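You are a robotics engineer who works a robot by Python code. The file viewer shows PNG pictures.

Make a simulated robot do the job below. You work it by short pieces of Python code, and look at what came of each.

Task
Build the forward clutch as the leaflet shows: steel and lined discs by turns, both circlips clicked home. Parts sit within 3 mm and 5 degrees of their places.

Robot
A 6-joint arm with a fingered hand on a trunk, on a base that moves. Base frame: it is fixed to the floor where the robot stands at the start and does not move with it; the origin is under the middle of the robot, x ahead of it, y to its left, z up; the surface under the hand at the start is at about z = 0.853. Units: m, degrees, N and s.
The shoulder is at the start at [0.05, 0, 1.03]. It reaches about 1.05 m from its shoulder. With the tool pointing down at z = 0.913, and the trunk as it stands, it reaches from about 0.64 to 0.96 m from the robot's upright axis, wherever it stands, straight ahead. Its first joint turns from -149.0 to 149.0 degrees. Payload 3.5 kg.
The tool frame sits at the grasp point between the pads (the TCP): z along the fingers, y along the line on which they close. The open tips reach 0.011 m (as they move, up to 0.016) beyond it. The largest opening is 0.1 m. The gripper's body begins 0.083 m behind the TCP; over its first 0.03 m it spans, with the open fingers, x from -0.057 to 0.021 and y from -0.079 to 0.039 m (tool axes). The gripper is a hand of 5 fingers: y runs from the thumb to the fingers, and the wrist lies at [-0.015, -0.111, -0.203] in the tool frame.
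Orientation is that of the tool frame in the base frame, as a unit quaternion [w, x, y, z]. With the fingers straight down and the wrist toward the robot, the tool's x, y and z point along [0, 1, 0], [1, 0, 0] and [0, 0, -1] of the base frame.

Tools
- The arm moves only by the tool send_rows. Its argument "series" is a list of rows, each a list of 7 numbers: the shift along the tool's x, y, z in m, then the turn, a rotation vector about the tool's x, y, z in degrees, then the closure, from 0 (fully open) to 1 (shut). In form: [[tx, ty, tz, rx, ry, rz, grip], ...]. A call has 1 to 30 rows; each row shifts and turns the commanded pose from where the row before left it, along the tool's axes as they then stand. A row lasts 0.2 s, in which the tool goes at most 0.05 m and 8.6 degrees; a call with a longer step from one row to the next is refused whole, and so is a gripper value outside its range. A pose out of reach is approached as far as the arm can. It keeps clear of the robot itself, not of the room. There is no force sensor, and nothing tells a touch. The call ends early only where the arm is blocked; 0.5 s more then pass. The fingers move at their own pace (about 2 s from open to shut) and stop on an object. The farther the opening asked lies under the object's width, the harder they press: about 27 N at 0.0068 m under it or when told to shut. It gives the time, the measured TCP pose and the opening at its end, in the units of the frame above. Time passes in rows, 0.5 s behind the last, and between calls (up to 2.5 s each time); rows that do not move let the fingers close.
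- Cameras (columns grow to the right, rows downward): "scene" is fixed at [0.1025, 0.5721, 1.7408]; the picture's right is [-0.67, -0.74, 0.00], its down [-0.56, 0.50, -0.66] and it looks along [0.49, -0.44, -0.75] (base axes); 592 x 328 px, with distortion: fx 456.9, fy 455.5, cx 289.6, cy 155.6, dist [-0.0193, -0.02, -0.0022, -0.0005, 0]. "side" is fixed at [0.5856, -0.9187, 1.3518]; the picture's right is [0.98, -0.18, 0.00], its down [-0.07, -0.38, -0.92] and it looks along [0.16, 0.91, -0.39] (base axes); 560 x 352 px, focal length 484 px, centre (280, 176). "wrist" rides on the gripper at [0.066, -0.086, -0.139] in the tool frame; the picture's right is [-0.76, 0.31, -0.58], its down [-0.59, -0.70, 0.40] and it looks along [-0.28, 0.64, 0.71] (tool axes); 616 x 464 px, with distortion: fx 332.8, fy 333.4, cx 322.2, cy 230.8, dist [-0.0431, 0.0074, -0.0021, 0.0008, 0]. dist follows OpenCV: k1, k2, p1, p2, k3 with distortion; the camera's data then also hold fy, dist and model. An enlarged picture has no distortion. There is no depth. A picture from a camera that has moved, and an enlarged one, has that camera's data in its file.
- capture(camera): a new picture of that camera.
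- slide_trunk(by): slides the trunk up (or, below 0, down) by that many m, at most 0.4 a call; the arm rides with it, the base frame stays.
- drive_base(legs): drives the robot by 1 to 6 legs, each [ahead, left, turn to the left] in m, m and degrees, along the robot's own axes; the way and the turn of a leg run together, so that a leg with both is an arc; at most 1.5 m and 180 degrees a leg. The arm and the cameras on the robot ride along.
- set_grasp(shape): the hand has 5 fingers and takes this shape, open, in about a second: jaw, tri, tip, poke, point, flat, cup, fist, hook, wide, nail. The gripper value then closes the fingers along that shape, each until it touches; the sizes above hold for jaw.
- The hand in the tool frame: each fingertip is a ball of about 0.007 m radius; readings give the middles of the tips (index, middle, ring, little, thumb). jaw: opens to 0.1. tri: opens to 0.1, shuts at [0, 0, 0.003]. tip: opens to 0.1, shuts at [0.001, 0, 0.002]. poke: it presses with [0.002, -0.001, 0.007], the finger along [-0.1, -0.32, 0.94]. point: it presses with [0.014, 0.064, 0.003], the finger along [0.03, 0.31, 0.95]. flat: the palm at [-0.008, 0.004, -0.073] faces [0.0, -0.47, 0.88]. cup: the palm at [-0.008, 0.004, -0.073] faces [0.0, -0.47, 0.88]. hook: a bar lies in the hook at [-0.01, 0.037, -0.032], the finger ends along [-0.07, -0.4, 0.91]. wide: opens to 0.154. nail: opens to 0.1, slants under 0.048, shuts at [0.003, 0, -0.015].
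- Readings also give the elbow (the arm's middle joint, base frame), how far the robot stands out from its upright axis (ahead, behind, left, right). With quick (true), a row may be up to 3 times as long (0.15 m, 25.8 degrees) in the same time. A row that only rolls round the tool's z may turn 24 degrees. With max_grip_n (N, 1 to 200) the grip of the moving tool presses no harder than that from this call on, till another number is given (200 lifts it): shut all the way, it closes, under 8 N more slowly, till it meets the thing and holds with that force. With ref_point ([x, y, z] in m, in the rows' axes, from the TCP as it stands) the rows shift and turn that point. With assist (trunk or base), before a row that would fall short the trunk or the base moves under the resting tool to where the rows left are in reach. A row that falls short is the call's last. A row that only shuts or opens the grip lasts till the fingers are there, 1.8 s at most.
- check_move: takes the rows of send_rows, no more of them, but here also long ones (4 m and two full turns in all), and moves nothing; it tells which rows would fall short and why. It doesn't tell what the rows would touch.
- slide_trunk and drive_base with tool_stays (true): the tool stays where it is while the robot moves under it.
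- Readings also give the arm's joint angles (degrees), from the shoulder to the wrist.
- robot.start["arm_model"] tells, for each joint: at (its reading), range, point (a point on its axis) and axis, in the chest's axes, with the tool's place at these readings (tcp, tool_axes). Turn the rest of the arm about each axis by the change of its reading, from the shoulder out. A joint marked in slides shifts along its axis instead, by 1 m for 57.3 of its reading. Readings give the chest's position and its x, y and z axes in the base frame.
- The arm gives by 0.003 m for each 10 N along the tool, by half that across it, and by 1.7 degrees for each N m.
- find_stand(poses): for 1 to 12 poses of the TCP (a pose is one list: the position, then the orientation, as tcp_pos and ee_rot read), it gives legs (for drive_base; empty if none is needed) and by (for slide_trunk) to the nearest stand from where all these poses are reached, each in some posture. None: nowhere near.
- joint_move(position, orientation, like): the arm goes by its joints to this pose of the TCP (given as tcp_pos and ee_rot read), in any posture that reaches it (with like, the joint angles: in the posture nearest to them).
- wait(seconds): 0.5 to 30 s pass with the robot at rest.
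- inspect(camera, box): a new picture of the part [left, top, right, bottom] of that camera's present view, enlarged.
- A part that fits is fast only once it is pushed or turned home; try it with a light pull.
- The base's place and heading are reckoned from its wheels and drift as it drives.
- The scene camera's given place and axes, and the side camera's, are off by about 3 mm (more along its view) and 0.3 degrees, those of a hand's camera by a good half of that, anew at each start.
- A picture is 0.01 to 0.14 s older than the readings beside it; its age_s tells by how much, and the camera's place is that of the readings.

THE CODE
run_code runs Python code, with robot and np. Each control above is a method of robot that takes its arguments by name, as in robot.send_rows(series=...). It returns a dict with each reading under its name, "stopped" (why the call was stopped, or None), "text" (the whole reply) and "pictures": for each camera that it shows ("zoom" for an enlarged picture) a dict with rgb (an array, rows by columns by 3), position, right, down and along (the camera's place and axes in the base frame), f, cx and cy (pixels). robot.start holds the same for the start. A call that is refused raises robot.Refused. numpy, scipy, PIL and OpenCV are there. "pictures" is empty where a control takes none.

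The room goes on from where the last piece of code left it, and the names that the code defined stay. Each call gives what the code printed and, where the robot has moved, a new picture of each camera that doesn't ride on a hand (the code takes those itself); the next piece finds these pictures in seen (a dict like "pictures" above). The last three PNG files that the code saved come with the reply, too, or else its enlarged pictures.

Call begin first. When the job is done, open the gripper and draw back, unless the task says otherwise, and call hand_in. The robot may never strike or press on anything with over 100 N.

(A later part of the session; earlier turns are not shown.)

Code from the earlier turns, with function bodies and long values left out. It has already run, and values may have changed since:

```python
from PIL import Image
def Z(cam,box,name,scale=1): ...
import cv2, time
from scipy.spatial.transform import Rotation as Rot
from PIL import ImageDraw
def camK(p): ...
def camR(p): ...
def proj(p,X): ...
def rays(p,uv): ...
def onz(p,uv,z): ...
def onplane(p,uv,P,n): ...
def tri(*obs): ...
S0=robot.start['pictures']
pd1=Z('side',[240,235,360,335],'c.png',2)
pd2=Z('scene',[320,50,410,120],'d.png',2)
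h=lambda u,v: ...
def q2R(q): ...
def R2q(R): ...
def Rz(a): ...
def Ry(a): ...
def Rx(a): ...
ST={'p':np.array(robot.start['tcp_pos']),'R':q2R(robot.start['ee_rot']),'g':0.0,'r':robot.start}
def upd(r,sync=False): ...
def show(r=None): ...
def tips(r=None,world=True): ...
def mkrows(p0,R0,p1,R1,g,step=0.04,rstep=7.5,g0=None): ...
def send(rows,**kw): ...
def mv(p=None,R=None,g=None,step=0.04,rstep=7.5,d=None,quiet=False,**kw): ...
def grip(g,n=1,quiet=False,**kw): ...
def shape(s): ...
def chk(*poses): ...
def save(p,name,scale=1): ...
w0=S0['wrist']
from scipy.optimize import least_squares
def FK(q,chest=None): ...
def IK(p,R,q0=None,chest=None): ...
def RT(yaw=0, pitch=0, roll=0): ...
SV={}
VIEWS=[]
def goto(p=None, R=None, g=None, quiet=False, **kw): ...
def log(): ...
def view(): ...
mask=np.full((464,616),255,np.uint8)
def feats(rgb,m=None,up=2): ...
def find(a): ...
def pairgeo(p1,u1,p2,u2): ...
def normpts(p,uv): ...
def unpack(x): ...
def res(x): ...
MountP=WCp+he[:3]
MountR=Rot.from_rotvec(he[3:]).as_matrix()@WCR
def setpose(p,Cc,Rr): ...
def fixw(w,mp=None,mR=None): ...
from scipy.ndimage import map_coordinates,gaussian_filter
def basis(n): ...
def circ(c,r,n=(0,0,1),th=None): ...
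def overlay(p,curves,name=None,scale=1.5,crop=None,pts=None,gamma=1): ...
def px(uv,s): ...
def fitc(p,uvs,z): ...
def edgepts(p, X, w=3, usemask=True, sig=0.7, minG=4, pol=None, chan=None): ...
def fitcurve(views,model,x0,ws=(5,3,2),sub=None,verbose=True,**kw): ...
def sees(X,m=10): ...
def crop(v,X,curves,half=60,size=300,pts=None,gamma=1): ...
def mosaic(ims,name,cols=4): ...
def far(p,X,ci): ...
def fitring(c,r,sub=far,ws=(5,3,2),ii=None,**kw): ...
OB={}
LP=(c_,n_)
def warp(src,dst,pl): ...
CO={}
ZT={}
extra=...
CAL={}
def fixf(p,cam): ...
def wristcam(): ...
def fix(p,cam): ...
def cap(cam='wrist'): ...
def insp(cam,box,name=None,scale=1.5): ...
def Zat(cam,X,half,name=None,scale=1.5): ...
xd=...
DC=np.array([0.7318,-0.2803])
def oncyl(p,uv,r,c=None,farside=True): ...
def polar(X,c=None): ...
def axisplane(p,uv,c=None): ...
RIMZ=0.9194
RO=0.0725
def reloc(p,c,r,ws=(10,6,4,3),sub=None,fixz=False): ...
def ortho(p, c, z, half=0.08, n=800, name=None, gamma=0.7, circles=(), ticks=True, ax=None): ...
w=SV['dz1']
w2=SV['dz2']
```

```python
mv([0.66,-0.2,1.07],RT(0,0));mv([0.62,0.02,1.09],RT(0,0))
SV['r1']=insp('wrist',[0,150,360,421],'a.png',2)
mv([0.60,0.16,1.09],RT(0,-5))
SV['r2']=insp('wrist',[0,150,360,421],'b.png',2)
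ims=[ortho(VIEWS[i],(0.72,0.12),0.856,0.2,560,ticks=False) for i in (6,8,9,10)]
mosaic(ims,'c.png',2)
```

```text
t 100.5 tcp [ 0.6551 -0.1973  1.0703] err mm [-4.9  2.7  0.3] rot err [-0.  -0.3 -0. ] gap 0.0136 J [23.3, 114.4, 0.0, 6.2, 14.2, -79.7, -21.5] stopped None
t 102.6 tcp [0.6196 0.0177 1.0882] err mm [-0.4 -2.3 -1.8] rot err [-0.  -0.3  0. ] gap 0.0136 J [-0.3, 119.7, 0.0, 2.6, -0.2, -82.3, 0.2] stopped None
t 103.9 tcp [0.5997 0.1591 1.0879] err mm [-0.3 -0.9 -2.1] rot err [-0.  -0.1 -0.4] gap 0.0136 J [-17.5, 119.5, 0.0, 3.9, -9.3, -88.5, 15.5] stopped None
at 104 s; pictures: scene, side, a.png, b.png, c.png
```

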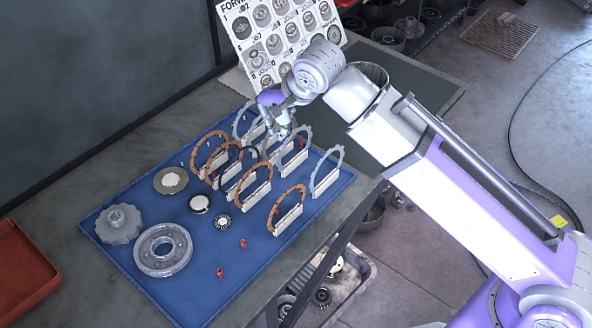

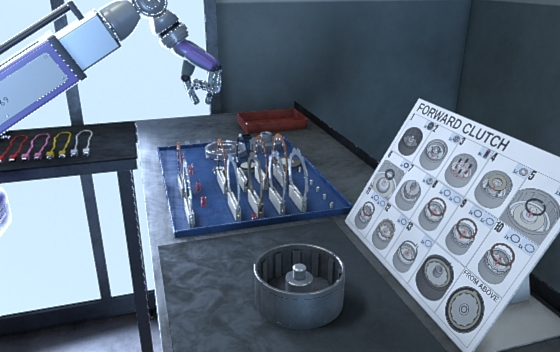

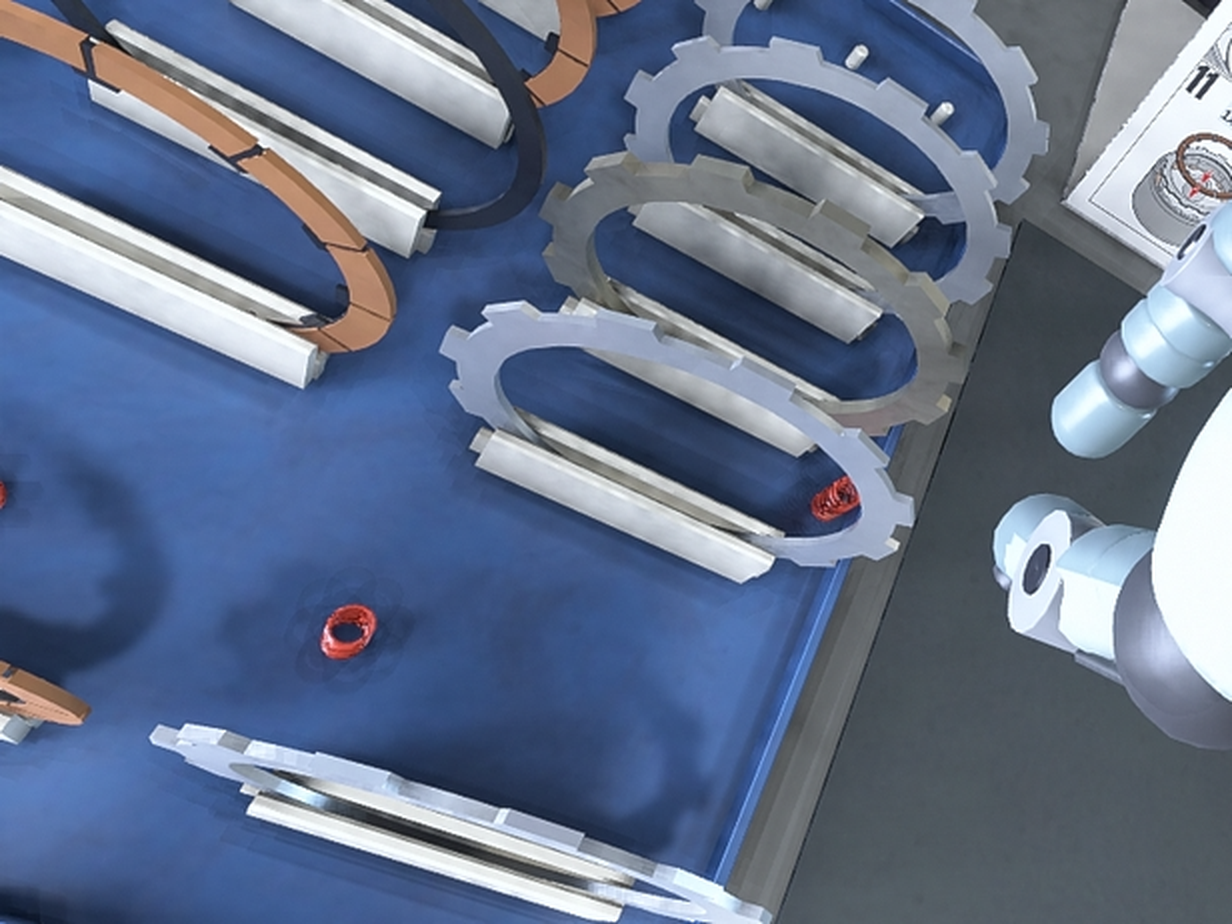

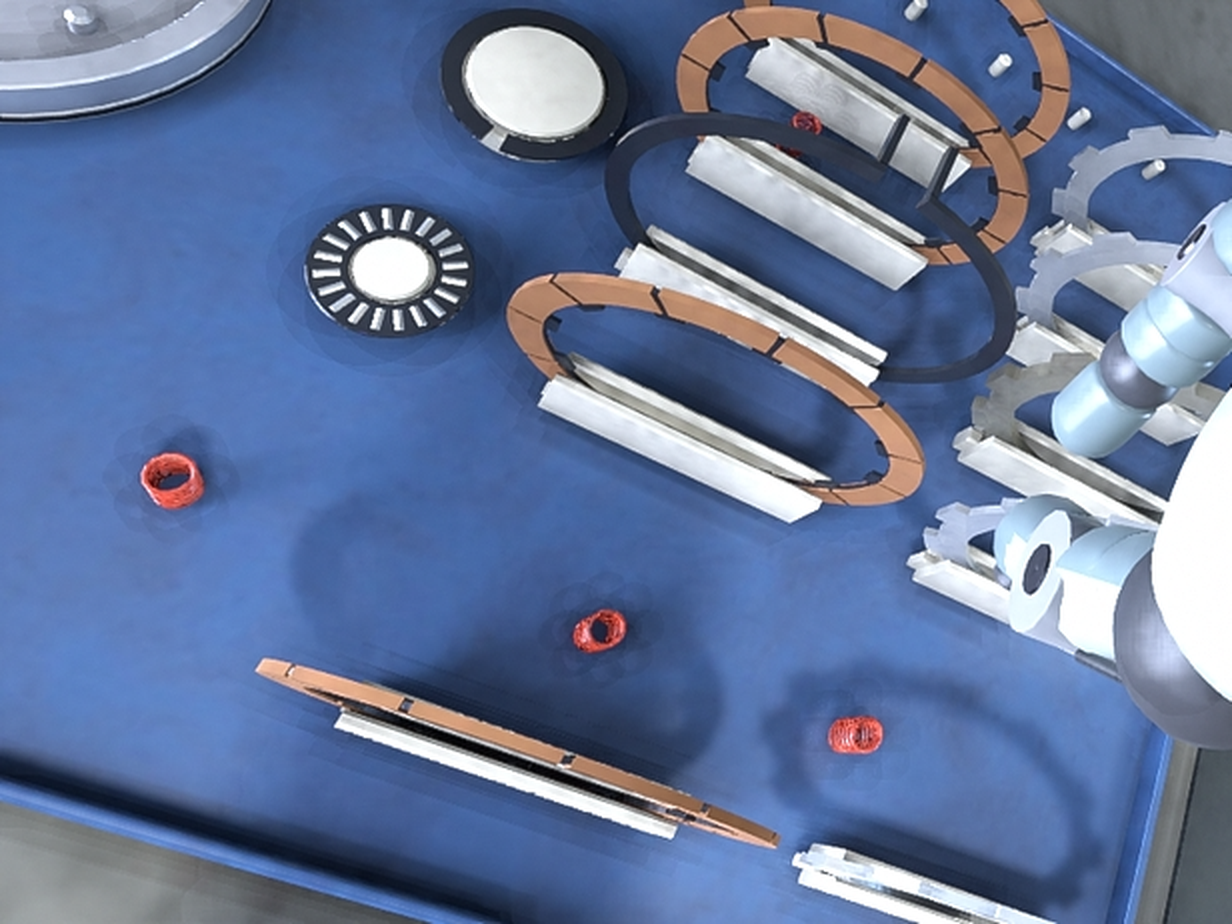

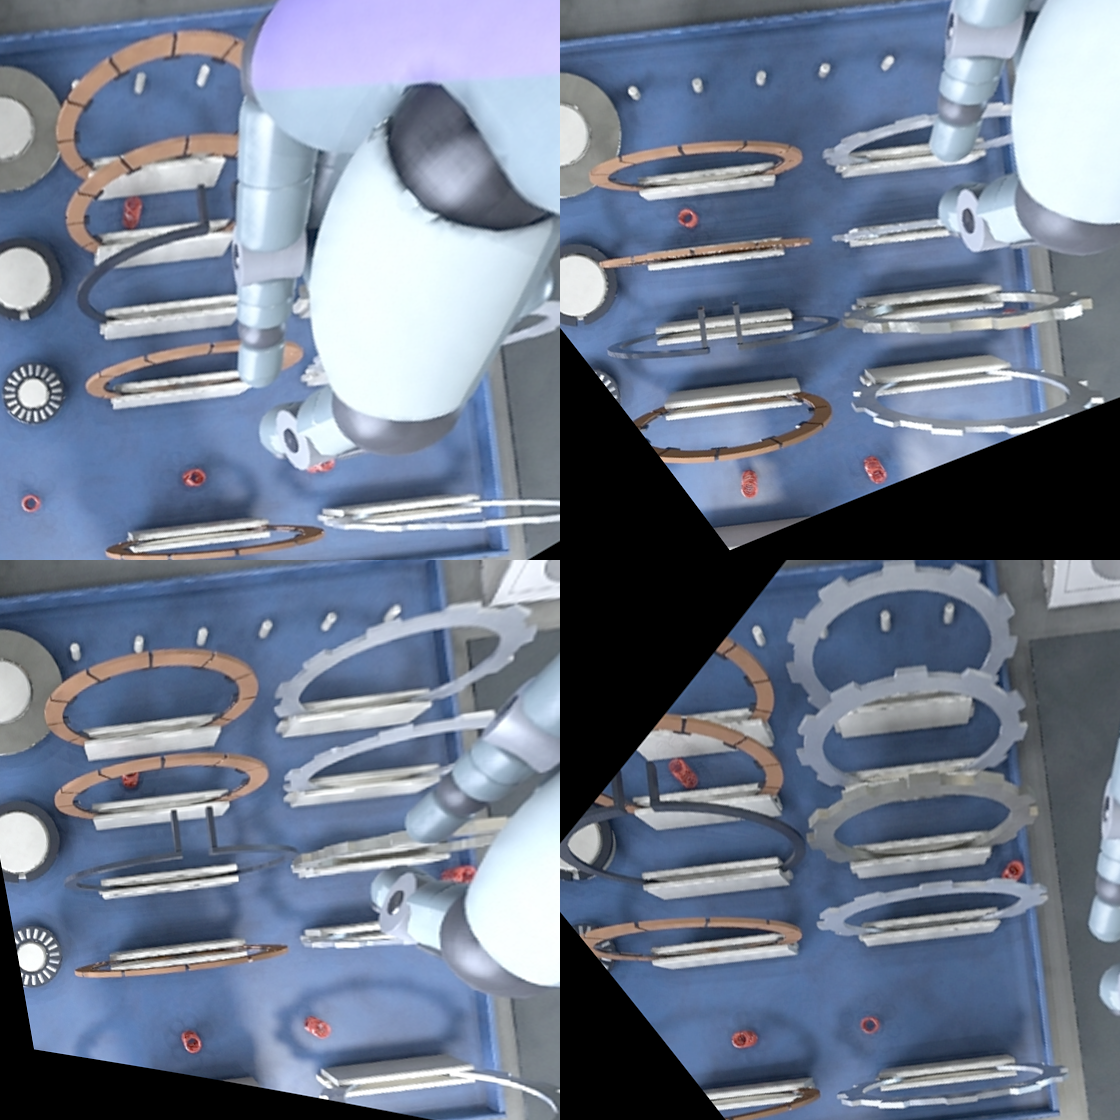

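```python
mv([0.62,-0.1,1.09],RT(-10,-5))
SV['sc_a']=Zat('scene',[0.58,0.11,0.92],0.11);SV['sc_b']=Zat('scene',[0.75,0.07,0.92],0.11);SV['sc_c']=Zat('scene',[0.73,0.21,0.92],0.11)
def nrm(yaw,tilt): return np.array([np.cos(yaw)*np.cos(tilt),np.sin(yaw)*np.cos(tilt),np.sin(tilt)])
DS={'S1':[0.556,0.045],'S2':[0.654,0.056],'E':[0.704,0.061],'S3':[0.754,0.067],'S4':[0.804,0.073],'L1':[0.54,0.188],'L2':[0.638,0.2],'C':[0.688,0.206],'L3':[0.738,0.212],'L4':[0.788,0.217]}
cur=[circ([*c,0.927],0.054 if k[0] in 'SE' else 0.0625,nrm(0.11,0)) for k,c in DS.items()]
mosaic([overlay(SV[k],cur,None,1.6) for k in ('sc_a','sc_b','sc_c')],'a.png',1)
```

```text
t 105.8 tcp [ 0.6189 -0.0993  1.0882] err mm [-1.1  0.7 -1.8] rot err [ 0.2 -0.3 -0.2] gap 0.0136 J [11.8, 119.2, 0.0, 4.2, 1.1, -86.9, -1.3] stopped None
at 106 s; pictures: scene, side, a.png
```

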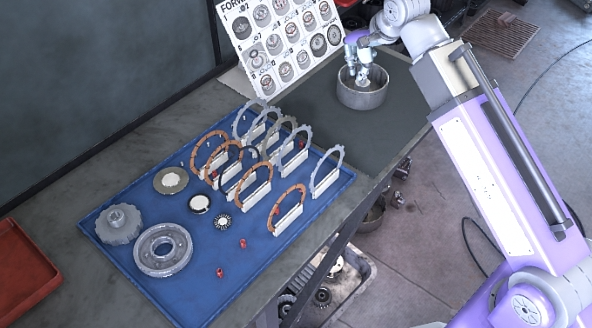

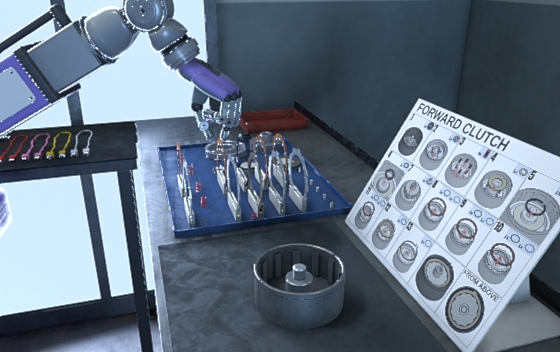

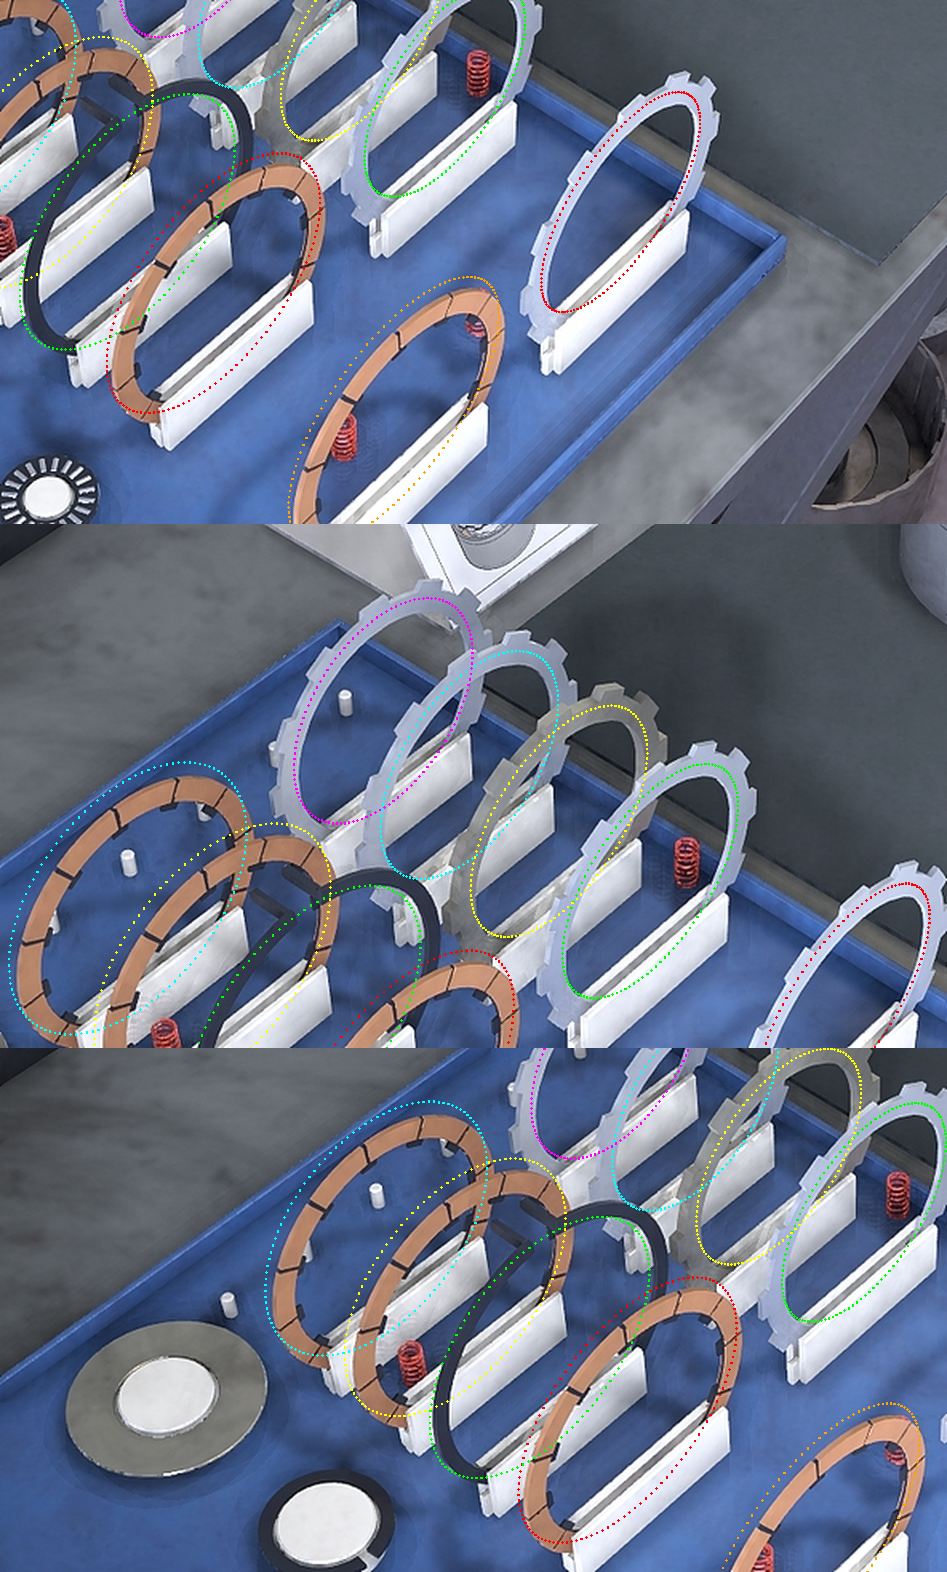

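```python
from scipy.optimize import minimize
allv=[VIEWS[i] for i in (0,4,5,6,7,8,9,10,11,12)]+[SV[k] for k in ('r1','r2','sc_a','sc_b','sc_c')]
def colmap(p,kind):
    I=p['rgb'].astype(np.float32);R_,G_,B_=I[...,0],I[...,1],I[...,2];S=I.sum(2)+20
    if kind=='L': m=np.clip(((R_-B_)/S-0.05)/0.08,0,1)*(G_>0.5*R_)
    elif kind=='S': m=np.clip((0.16-(B_-R_)/S)/0.04,0,1)*np.clip(((B_-R_)/S-0.015)/0.015,0,1)*np.clip((S-260)/60,0,1)
    elif kind=='E': m=np.clip((0.0-(B_-R_)/S)/0.012+0.3,0,1)*((R_-B_)/S<0.08)*(S<480)
    elif kind=='C': m=np.clip((200-S)/40,0,1)*((B_-R_)/S<0.17)
    elif kind=='R': m=np.clip(((R_-G_)/S-0.1)/0.08,0,1)*(G_<0.6*R_)
    if 'raw' in p: m=m*(mask>0)
    return m.astype(np.float32)
def samp(p,m,X):
    uv=proj(p,X);return map_coordinates(m,[uv[:,1],uv[:,0]],order=1,cval=0)
th=np.radians(np.arange(-115,116,4.))+np.pi/2
def ring(x,r): return circ(x[:3],r,nrm(x[3],x[4]),th)
DF={}
for kind,rm in (('L',0.0565),('S',0.0568),('E',0.0568),('C',0.066)):
    ms=[colmap(p,kind) for p in allv]
    for k,c in DS.items():
        if k[0]!=kind: continue
        x=np.array([*c,0.922 if kind=='L' else 0.927,0.11,0])
        for sg in (0.004,0.0025):
            mb=[gaussian_filter(m,sg*p['f']/np.linalg.norm(p['position']-x[:3])) for p,m in zip(allv,ms)]
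            sc_=np.array([1e-3,1e-3,1e-3,0.02,0.02])
            f=lambda y:-sum(samp(p,m,ring(x+y*sc_,rm)).mean() for p,m in zip(allv,mb))
            s=minimize(f,np.zeros(5),method='Nelder-Mead',options=dict(initial_simplex=np.r_[np.zeros((1,5)),np.eye(5)],xatol=0.03,fatol=1e-4));x=x+s.x*sc_
        DF[k]=x;print(k,x[:3],np.degrees(x[3:]).round(1),round(s.fun,2))
def face(p,k,half=0.075,n=600,circles=(),off=-0.0015):
    x=DF[k];nn=nrm(x[3],x[4]);rt=np.cross(nn,[0,0,1.]);rt/=np.linalg.norm(rt);up=np.cross(rt,nn);c=x[:3]+off*nn
    return ortho(p,c,c[2],half,n,circles=circles,ax=(rt,up))
mosaic([face(SV['r1'],'S2',circles=(0.052,0.062,0.067)),face(SV['r2'],'L3',circles=(0.047,0.051,0.0625)),face(SV['sc_b'],'S4',circles=(0.052,0.062,0.067)),face(SV['r2'],'C',circles=(0.063,0.069))],'a.png',2)
```

```text
L1 [0.5392 0.1861 0.9196] [6.7 0.2] -4.63
L2 [0.6382 0.1972 0.9184] [ 6.6 -0.5] -8.26
L3 [0.7378 0.2094 0.919 ] [6.7 0.2] -7.73
L4 [0.7874 0.2151 0.9183] [ 6.8 -0.2] -7.86
S1 [0.5544 0.0474 0.9261] [ 5.9 -0.1] -5.0
S2 [0.6544 0.0576 0.9239] [ 6.7 -0.3] -8.33
S3 [0.7541 0.0679 0.9252] [6.3 0.3] -6.83
S4 [0.8042 0.074  0.9243] [6.7 0.4] -6.67
E [0.7083 0.0683 0.9294] [10.6  4.1] -1.2
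C [0.6908 0.1994 0.9212] [ 6.4 -0.7] -1.8
at 106 s; pictures: a.png
```

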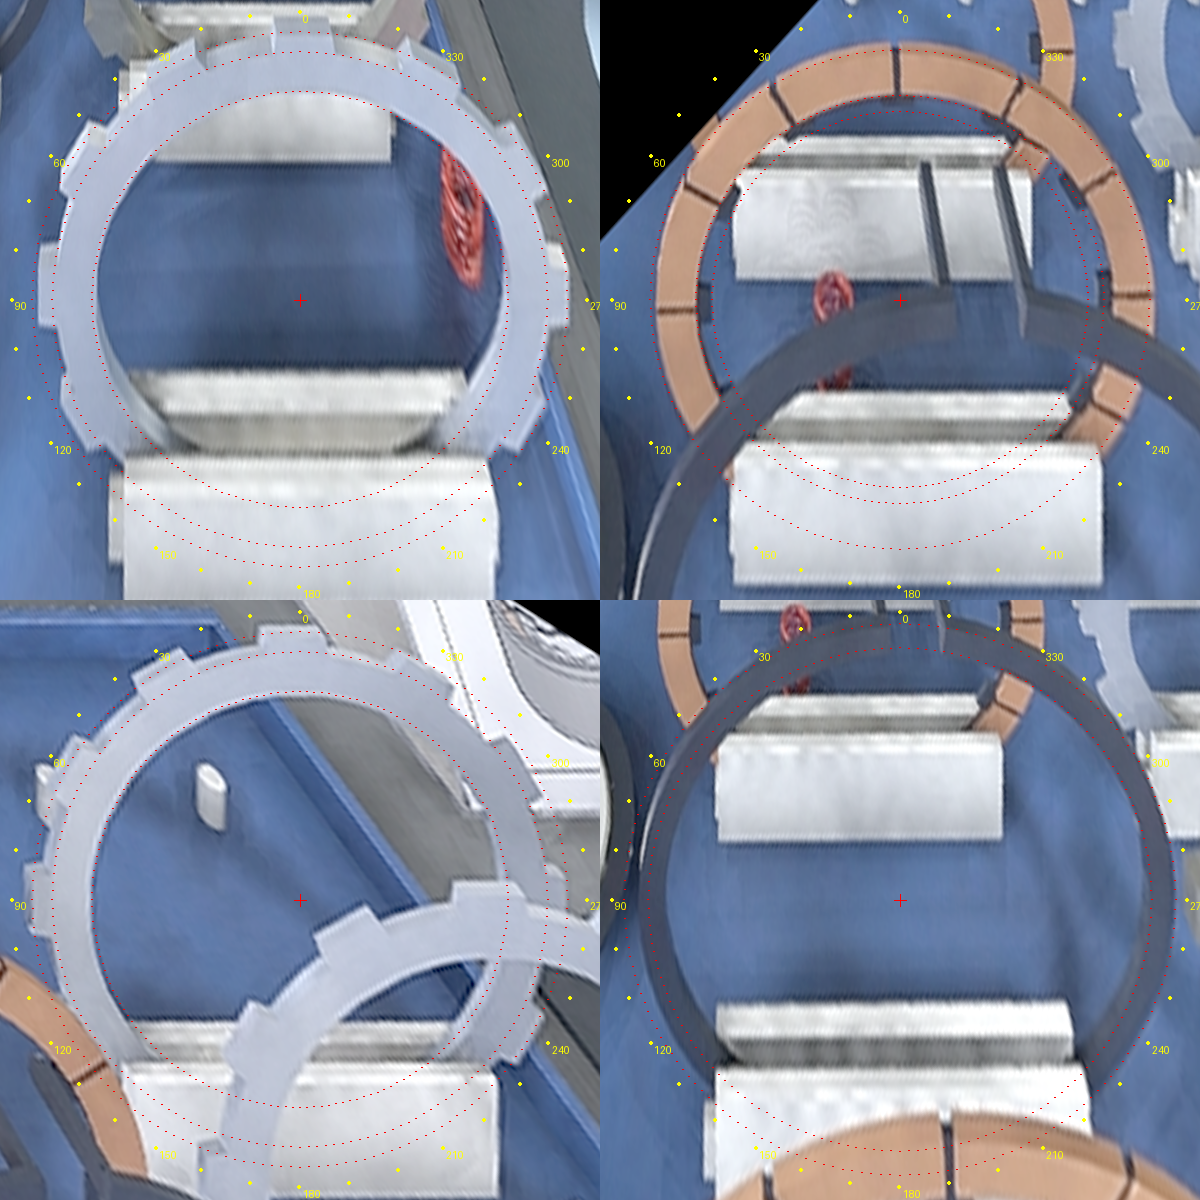

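```python
def toolview(p,plane,off=0,n=560,half=0.07,cz=-0.045,cy=0):
    R=ST['mR'];ax=R[:,1] if plane=='yz' else R[:,0];nn=R[:,0] if plane=='yz' else R[:,1]
    c=ST['mp']+cz*R[:,2]+off*nn+cy*ax
    im=Image.fromarray(ortho(p,c,c[2],half,n,ticks=False,ax=(ax,-R[:,2]),gamma=0.8));d=ImageDraw.Draw(im);k=(n-1)/(2*half)
    for a in np.arange(-0.2,0.2,0.01):
        u=(n-1)/2+(a-cy)*k
        for b in np.arange(-0.2,0.1,0.01):
            v=(n-1)/2+(b-cz)*k;s=3 if abs(a)<1e-6 or abs(b)<1e-6 else 1;d.ellipse([u-s,v-s,u+s,v+s],fill='yellow')
        d.text([u-8,n-12],'%d'%round(a*1000),fill='yellow');d.text([2,(n-1)/2+(a-cz)*k-5],'%d'%round(a*1000),fill='yellow')
    return np.array(im)
def faceside(P_,which):
    d=np.array(P_)-S0['side']['position'];d/=np.linalg.norm(d);z=np.array([0,0,-1.]);z=z-d*(z@d);z/=np.linalg.norm(z)
    if which=='x': x=d;y=np.cross(z,x)
    else: y=-d;x=np.cross(y,z)
    return np.c_[x,y,z]
Pq=np.array([0.70,-0.22,1.08])
for wch in 'xy': print(IK(Pq,faceside(Pq,wch)))
ims={}
for wch in 'xy':
    mv(Pq,faceside(Pq,wch))
    for s,g in (('tip',0.88),('tri',0.45),('tri',0.97)):
        shape(s);grip(g,n=4)
        p=Zat('side',ST['mp']-0.045*ST['mR'][:,2],0.075);ims[wch,s,g]=toolview(p,'yz' if wch=='x' else 'xz',n=480)
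mosaic(list(ims.values()),'a.png',3)
```

```text
(array([ 14.7, 113.3,   0. ,   8. , -13.7, -73.7, -13.5]), True)
(array([   3.7,  106.7,    0. ,   12.3,  -60.2, -103.3,   78.4]), True)
t 107.1 tcp [ 0.7018 -0.2179  1.0774] err mm [ 1.8  2.1 -2.6] rot err [ 0.1 -0.2 -0.2] gap 0.0136 J [14.7, 113.1, 0.0, 7.9, -13.6, -73.5, -13.1] stopped None
gap 0.0105 tips [0.0005, 0.0124, 0.0031] [-0.0088, -0.0124, -0.0327] [-0.0002, -0.0138, 0.0035]
gap 0.0539 tips [0.0082, 0.035, 0.0039] [-0.0088, 0.0341, 0.0042] [-0.0003, -0.0353, 0.0021]
gap 0.0019 tips [0.0084, 0.0084, 0.0028] [-0.0093, 0.0091, 0.0045] [0.0017, -0.01, 0.0037]
t 122.8 tcp [ 0.6995 -0.2197  1.0774] err mm [-0.5  0.3 -2.6] rot err [-0.2 -0.3 -0.2] gap 0.0019 J [3.7, 106.6, 0.0, 12.1, -60.2, -103.2, 79.1] stopped None
gap 0.019 tips [0.0018, 0.0129, 0.0027] [-0.0089, -0.0115, -0.0323] [-0.0001, -0.013, 0.0023]
gap 0.0542 tips [0.0076, 0.0336, 0.004] [-0.0088, 0.0344, 0.0045] [0.0, -0.0353, 0.0027]
gap 0.0083 tips [0.0088, 0.0187, 0.0036] [-0.0087, 0.0085, 0.0038] [0.0005, -0.0088, 0.0031]
at 139 s; pictures: scene, side, a.png
```

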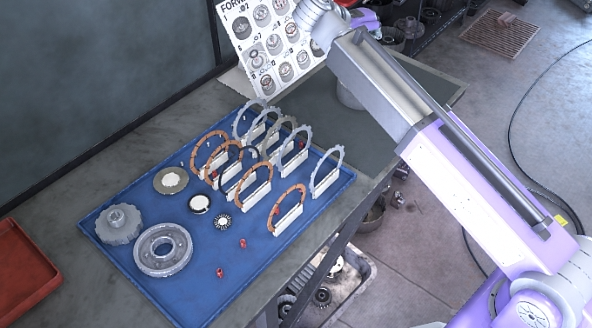

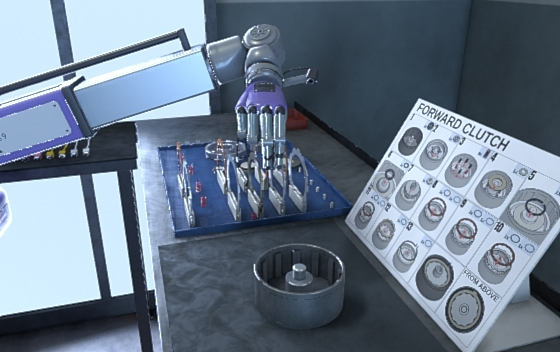

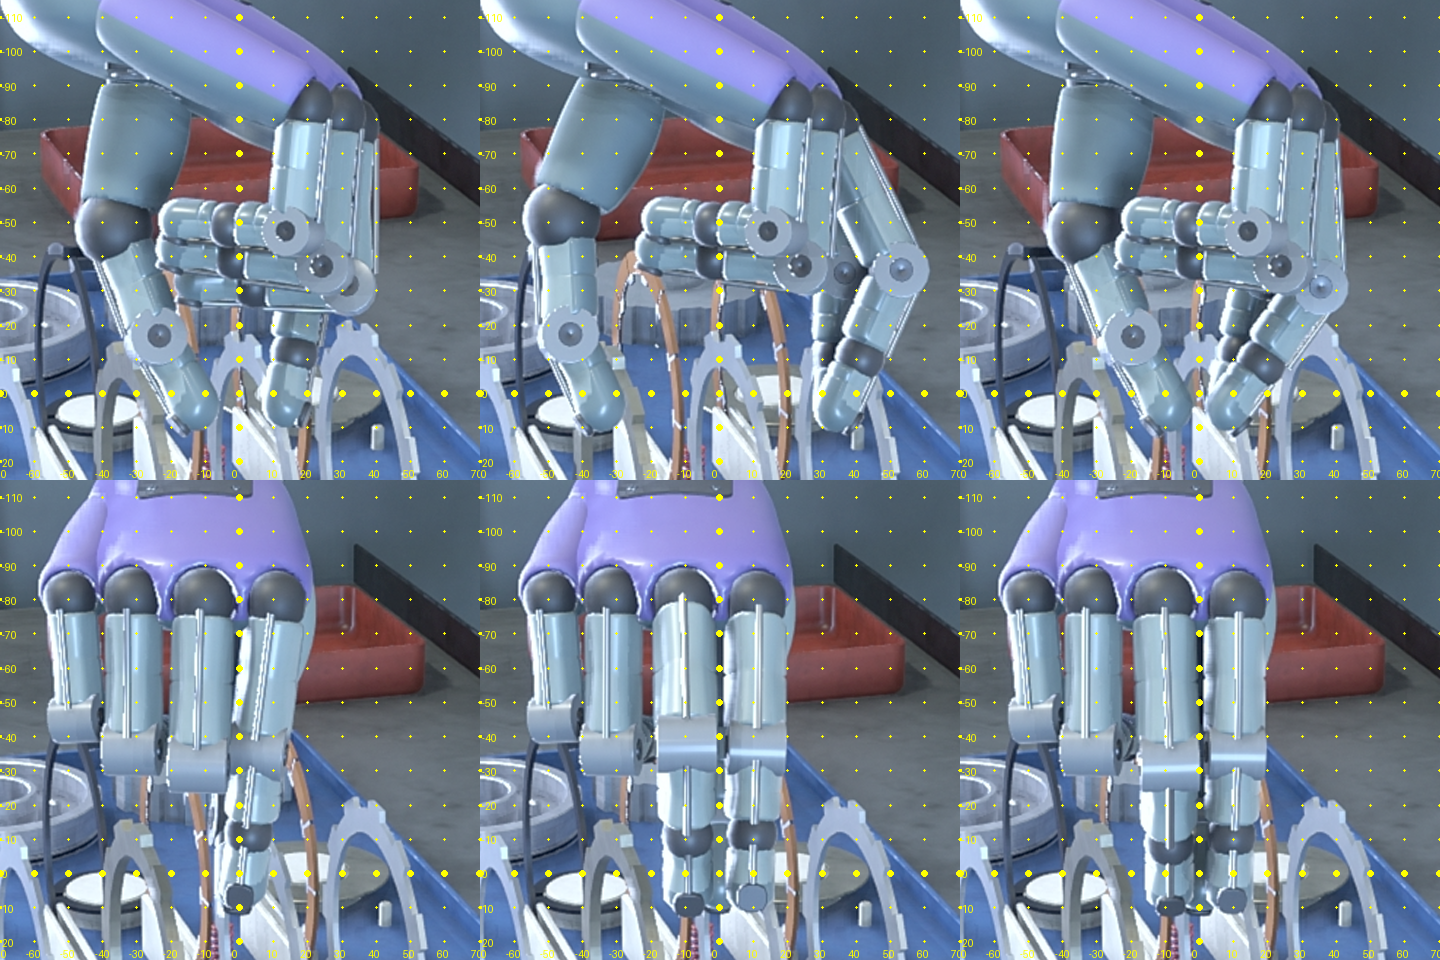

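```python
mv([0.68,0.0,1.10],RT(0,0))
c_,n_=LP;rt=np.cross(n_,[0,0,1.]);rt/=np.linalg.norm(rt);up=np.cross(rt,n_)
if up[2]<0: up=-up
def panel(uv,half=0.05,n=500):
    X=onplane(S0['side'],uv,*LP);p=Zat('side',X,half*1.05)
    return ortho(p,X,X[2],half,n,ticks=False,ax=(rt,up),gamma=1)
mosaic([panel(uv) for uv in [(436,152),(463,168),(493,187),(528,207),(387,177),(407,193)]],'a.png',3)
mosaic([panel(uv) for uv in [(432,213),(386,229),(407,250),(435,275),(466,307),(497,258)]],'b.png',3)
```

```text
t 142.2 tcp [ 0.6797 -0.0005  1.0976] err mm [-0.3 -0.5 -2.4] rot err [-0.1 -0.4 -0.2] gap 0.0035 J [1.6, 117.6, 0.0, 5.9, 0.9, -80.2, -1.3] stopped None
at 142 s; pictures: scene, side, a.png, b.png
```

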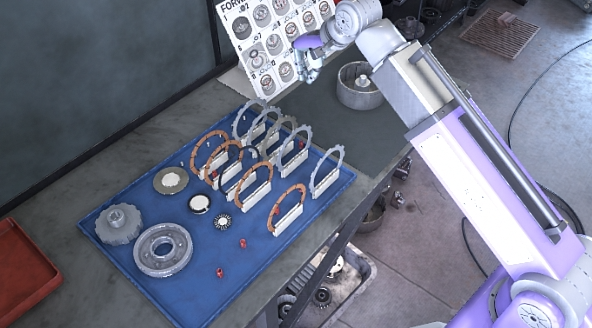

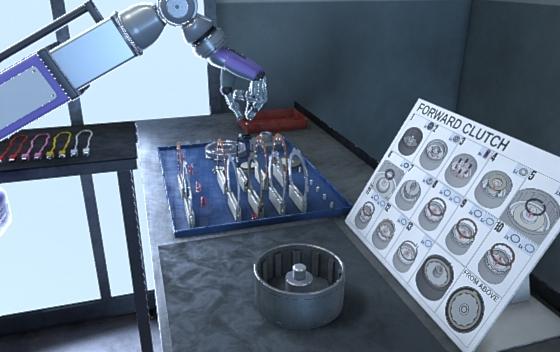

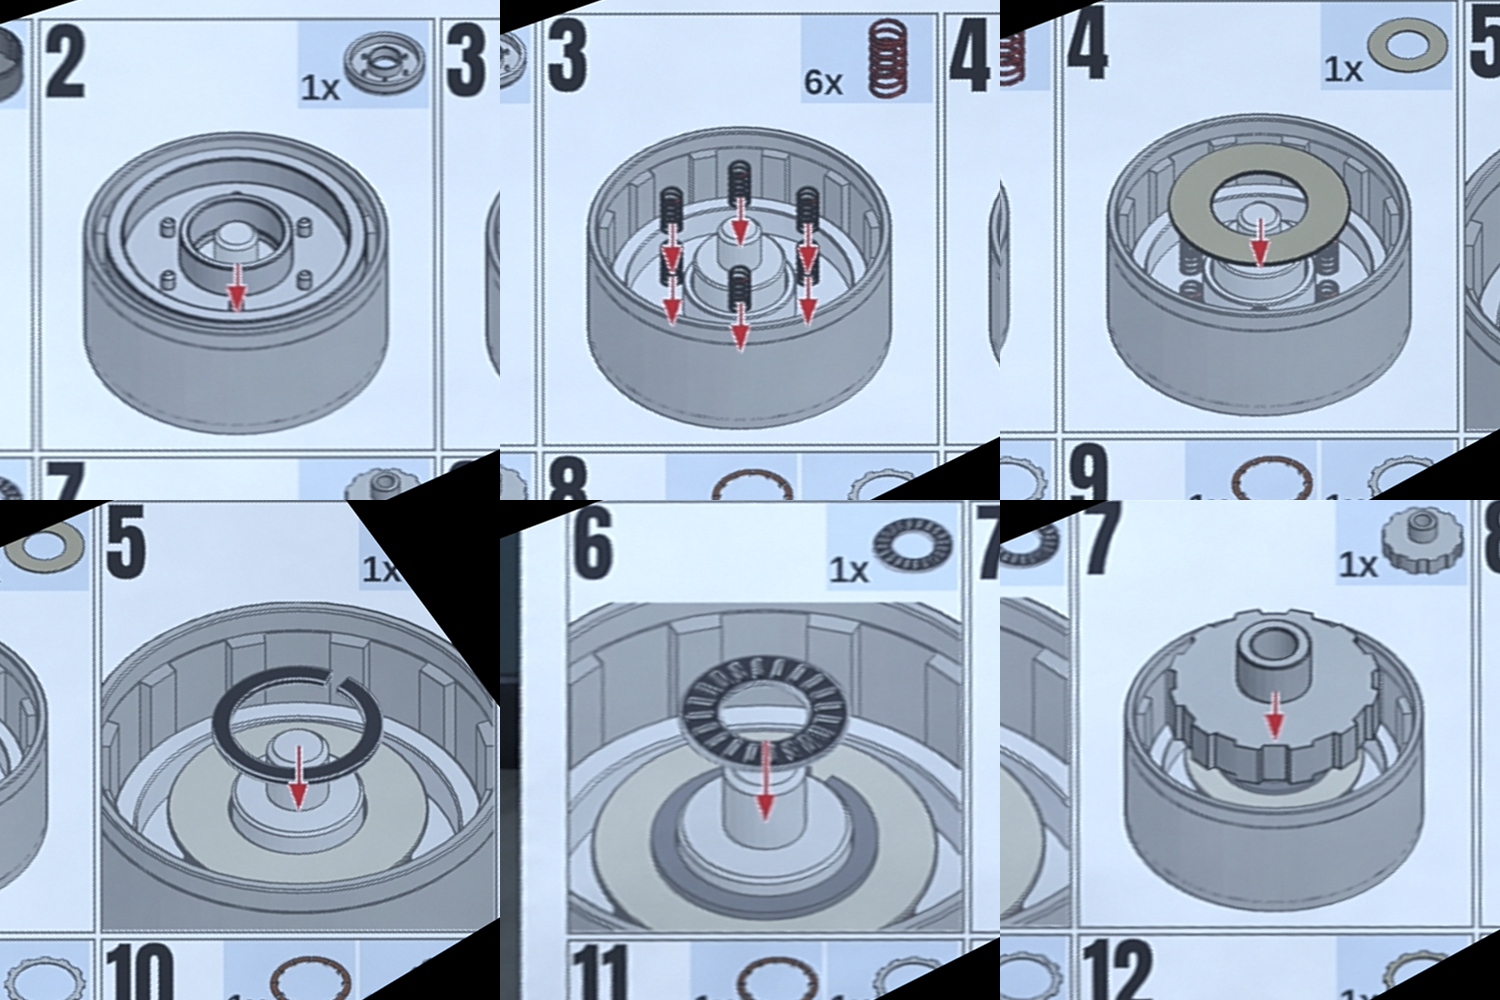

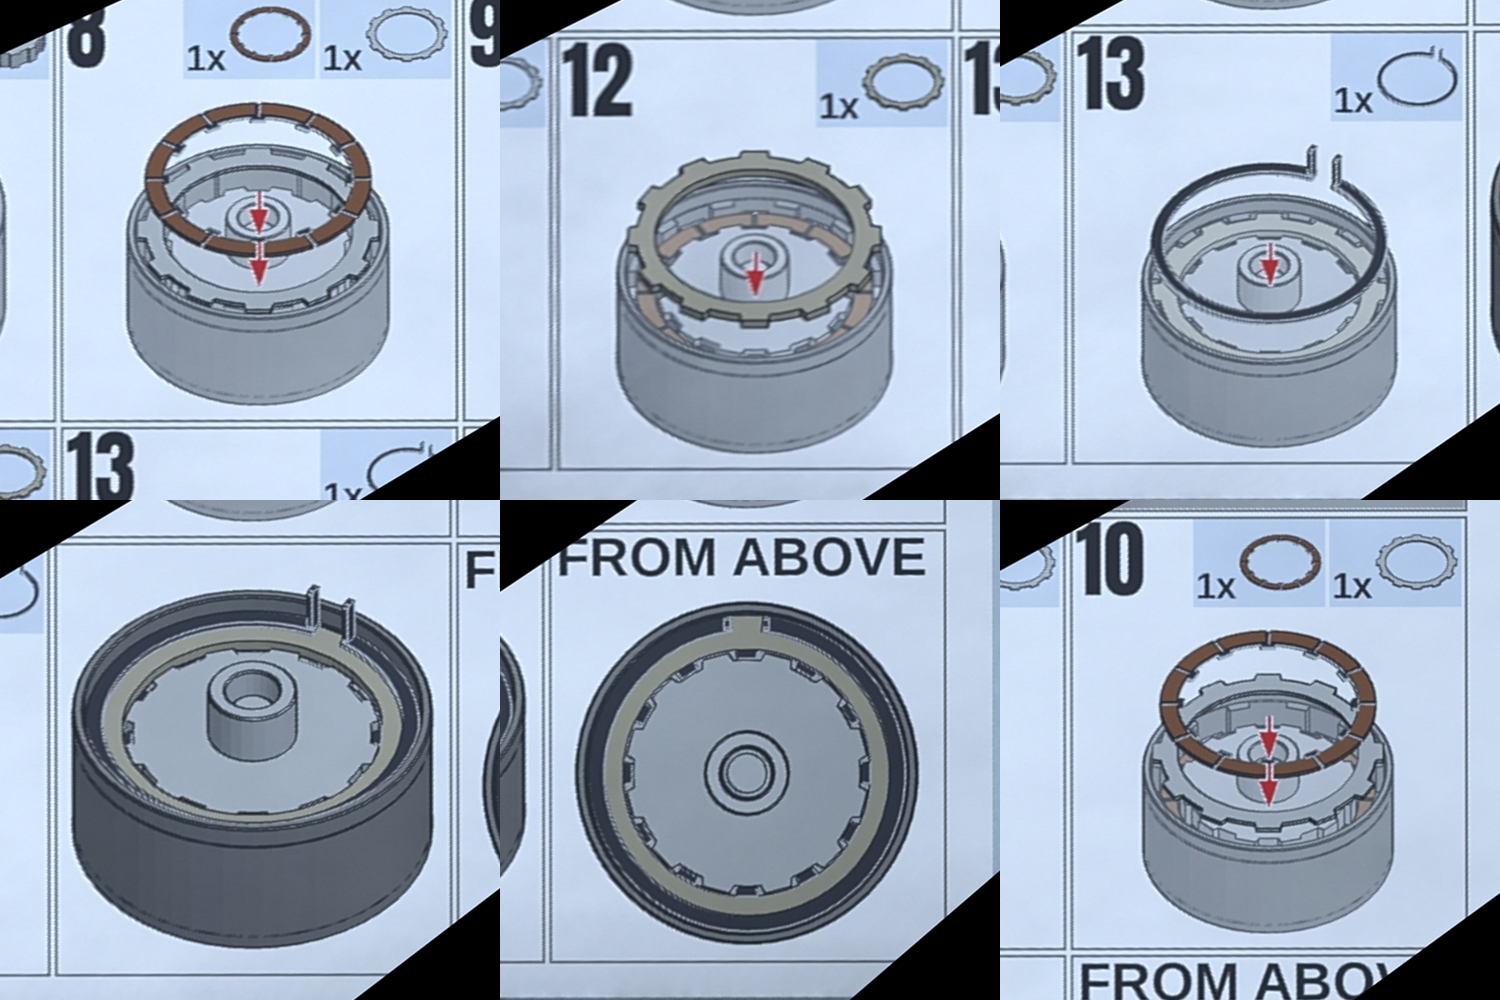

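```python
dR=Rot.from_rotvec([0.07,-0.33,-0.12],degrees=True).as_matrix()
ST['R']=dR@ST['R'];ST['p']=ST['p']+np.array([-0.0007,0,-0.002])
def est():
    w=cap();ST['ep']=w['tcp'].copy();ST['eR']=w['Rt'].copy();return w
def track(k=0.25):
    ST['p']=ST['p']+k*(ST['mp']-ST['p']);ST['R']=Rot.from_rotvec(k*Rot.from_matrix(ST['mR']@ST['R'].T).as_rotvec()).as_matrix()@ST['R']
def G(gap,mx=0.1): return float(np.clip(1-gap/mx,0,1))
shape('tri');grip(G(0.066))
PC=OB['pis'][:2]
mv([0.66,0.40,1.08],RT(38,0));track()
mv([*PC,0.91],RT(38,0));track()
w=est();print(ST['ep'],tips())
p=Zat('wrist',[*PC,0.875],0.075,'a.png');q=Zat('scene',[*PC,0.885],0.07)
mosaic([ortho(VIEWS[2],PC,0.8685,0.07,500,circles=(0.0385,)),overlay(q,[circ([*PC,0.8756],0.0273)],None,1.3,pts=tips())],'b.png',2)
```

```text
gap 0.0645 tips [0.009, 0.0397, 0.0041] [-0.0086, 0.0384, 0.0038] [0.0004, -0.0402, 0.0034]
t 148.5 tcp [0.6603 0.3987 1.0781] err mm [ 0.3 -1.3 -1.9] rot err [-0.1 -0.2 -0.1] gap 0.066 J [-30.9, 112.2, 0.0, 10.8, 4.4, -75.3, -6.9] stopped None
t 150.0 tcp [0.6638 0.4364 0.9123] err mm [-1.7  1.2  2.3] rot err [-0.1 -0.2 -0.1] gap 0.0661 J [-33.5, 97.6, 0.0, 9.5, 3.0, -60.6, -5.2] stopped None
[0.6635 0.4359 0.9118] [[0.6892 0.4677 0.9077]
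 [0.7008 0.4542 0.9082]
 [0.6647 0.408  0.9521]
 [0.6716 0.4009 0.9606]
 [0.6309 0.4111 0.9094]]
at 150 s; pictures: scene, side, a.png, b.png
```

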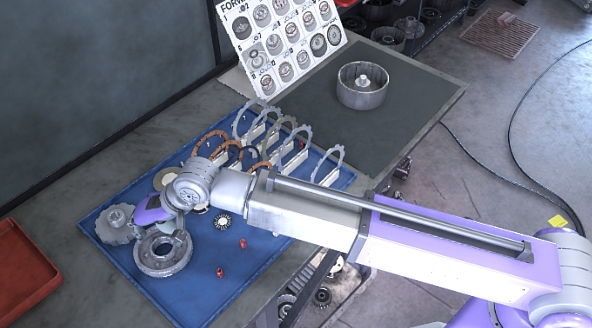

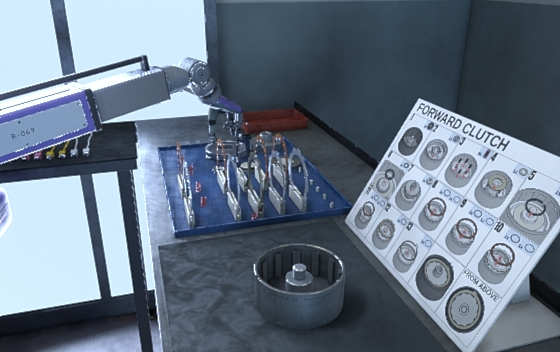

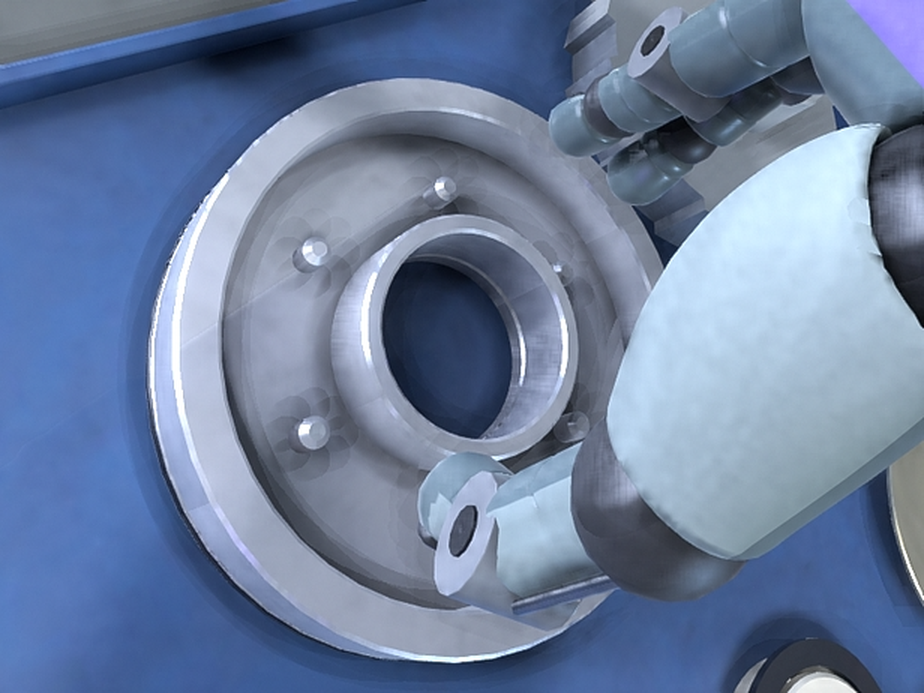

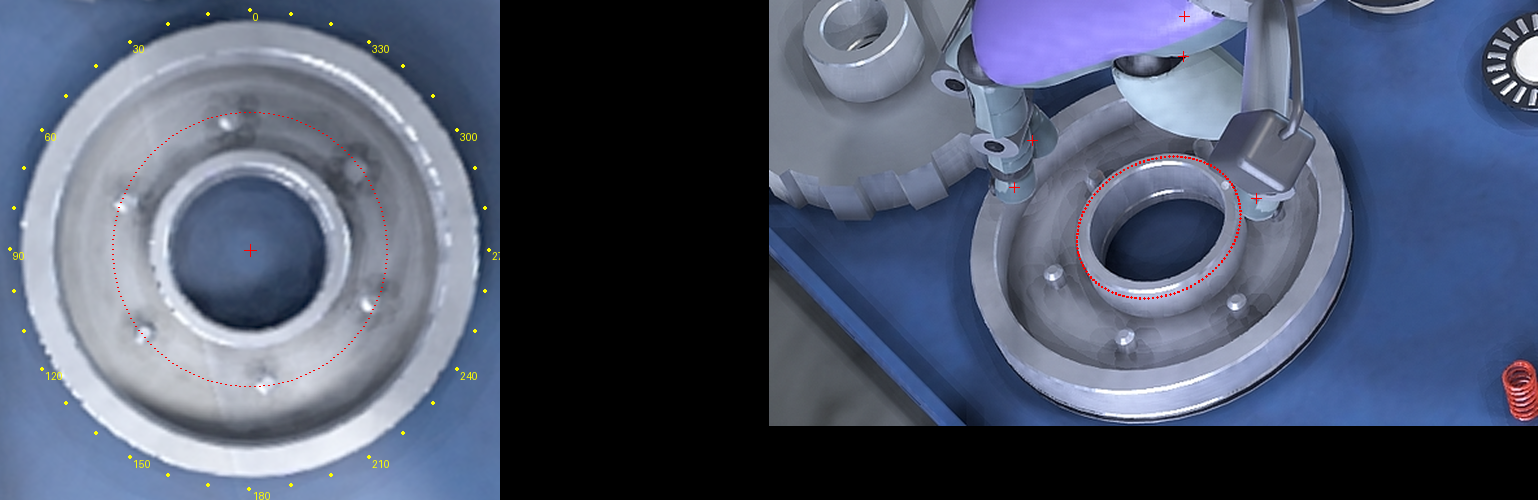

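```python
for a,b in [((443,187),(284,272)),((317,250),(357,336)),((316,431),(467,300))]:
    X,e=tri((p,px(a,1.5)),(q,px(b,1.3)));print(polar(X,PC),e)
def fine(p,R=None,n=1,gain=0.8,tol=0.0008,quiet=False):
    # correct the commanded pose so that the estimated pose reaches p
    R=ST['R'] if R is None else R
    for i in range(n):
        est();e=np.array(p)-ST['ep'];er=Rot.from_matrix(R@ST['eR'].T).as_rotvec()
        if np.linalg.norm(e)<tol and np.degrees(np.linalg.norm(er))<0.3: break
        ST['p']=np.array(p)-gain*e;ST['R']=Rot.from_rotvec(-gain*er).as_matrix()@R
        mv(p,R,quiet=True)
    est()
    if not quiet: print('fine err mm',np.round((ST['ep']-np.array(p))*1000,1),'rot',np.round(Rot.from_matrix(ST['eR']@R.T).as_rotvec(degrees=True),2))
mv([*PC,0.888],RT(38,0));fine([*PC,0.888],RT(38,0))
mv([*PC,0.874],step=0.005);est();print(ST['ep'])
grip(1,n=3,max_grip_n=20);show()
Zat('wrist',[*PC,0.875],0.075,'a.png');
```

```text
[ 0.0371 70.3664  0.8696] [0.0003, 0.0003]
[  0.0379 129.1714   0.8692] [0.0003, 0.0003]
[   0.0376 -172.148     0.8686] [0.0, 0.0]
t 151.3 tcp [0.6631 0.4359 0.887 ] err mm [-2.4  0.7 -1. ] rot err [-0.1 -0.2 -0.1] gap 0.0661 J [-33.6, 95.5, 0.0, 9.4, 3.0, -58.5, -5.2] stopped None
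fine err mm [ 0.1 -1.1 -0.4] rot [0.17 0.24 0.06]
t 153.0 tcp [0.6673 0.4366 0.8753] err mm [1.8 1.4 1.3] rot err [0.3 0.3 0. ] gap 0.0661 J [-33.2, 94.3, 0.0, 9.5, 3.7, -57.5, -5.6] stopped None
[0.6672 0.4362 0.8747]
gap 0.0419 tips [0.0092, 0.0293, 0.0039] [-0.0096, 0.0261, 0.0039] [-0.0005, -0.0334, 0.0035]
t 155.5 tcp [0.6674 0.4363 0.8755] err mm [1.9 1.1 1.5] rot err [0.2 0.3 0. ] gap 0.0419 J [-33.2, 94.3, 0.0, 9.5, 3.8, -57.6, -5.8] stopped None
at 156 s; pictures: scene, side, a.png
```

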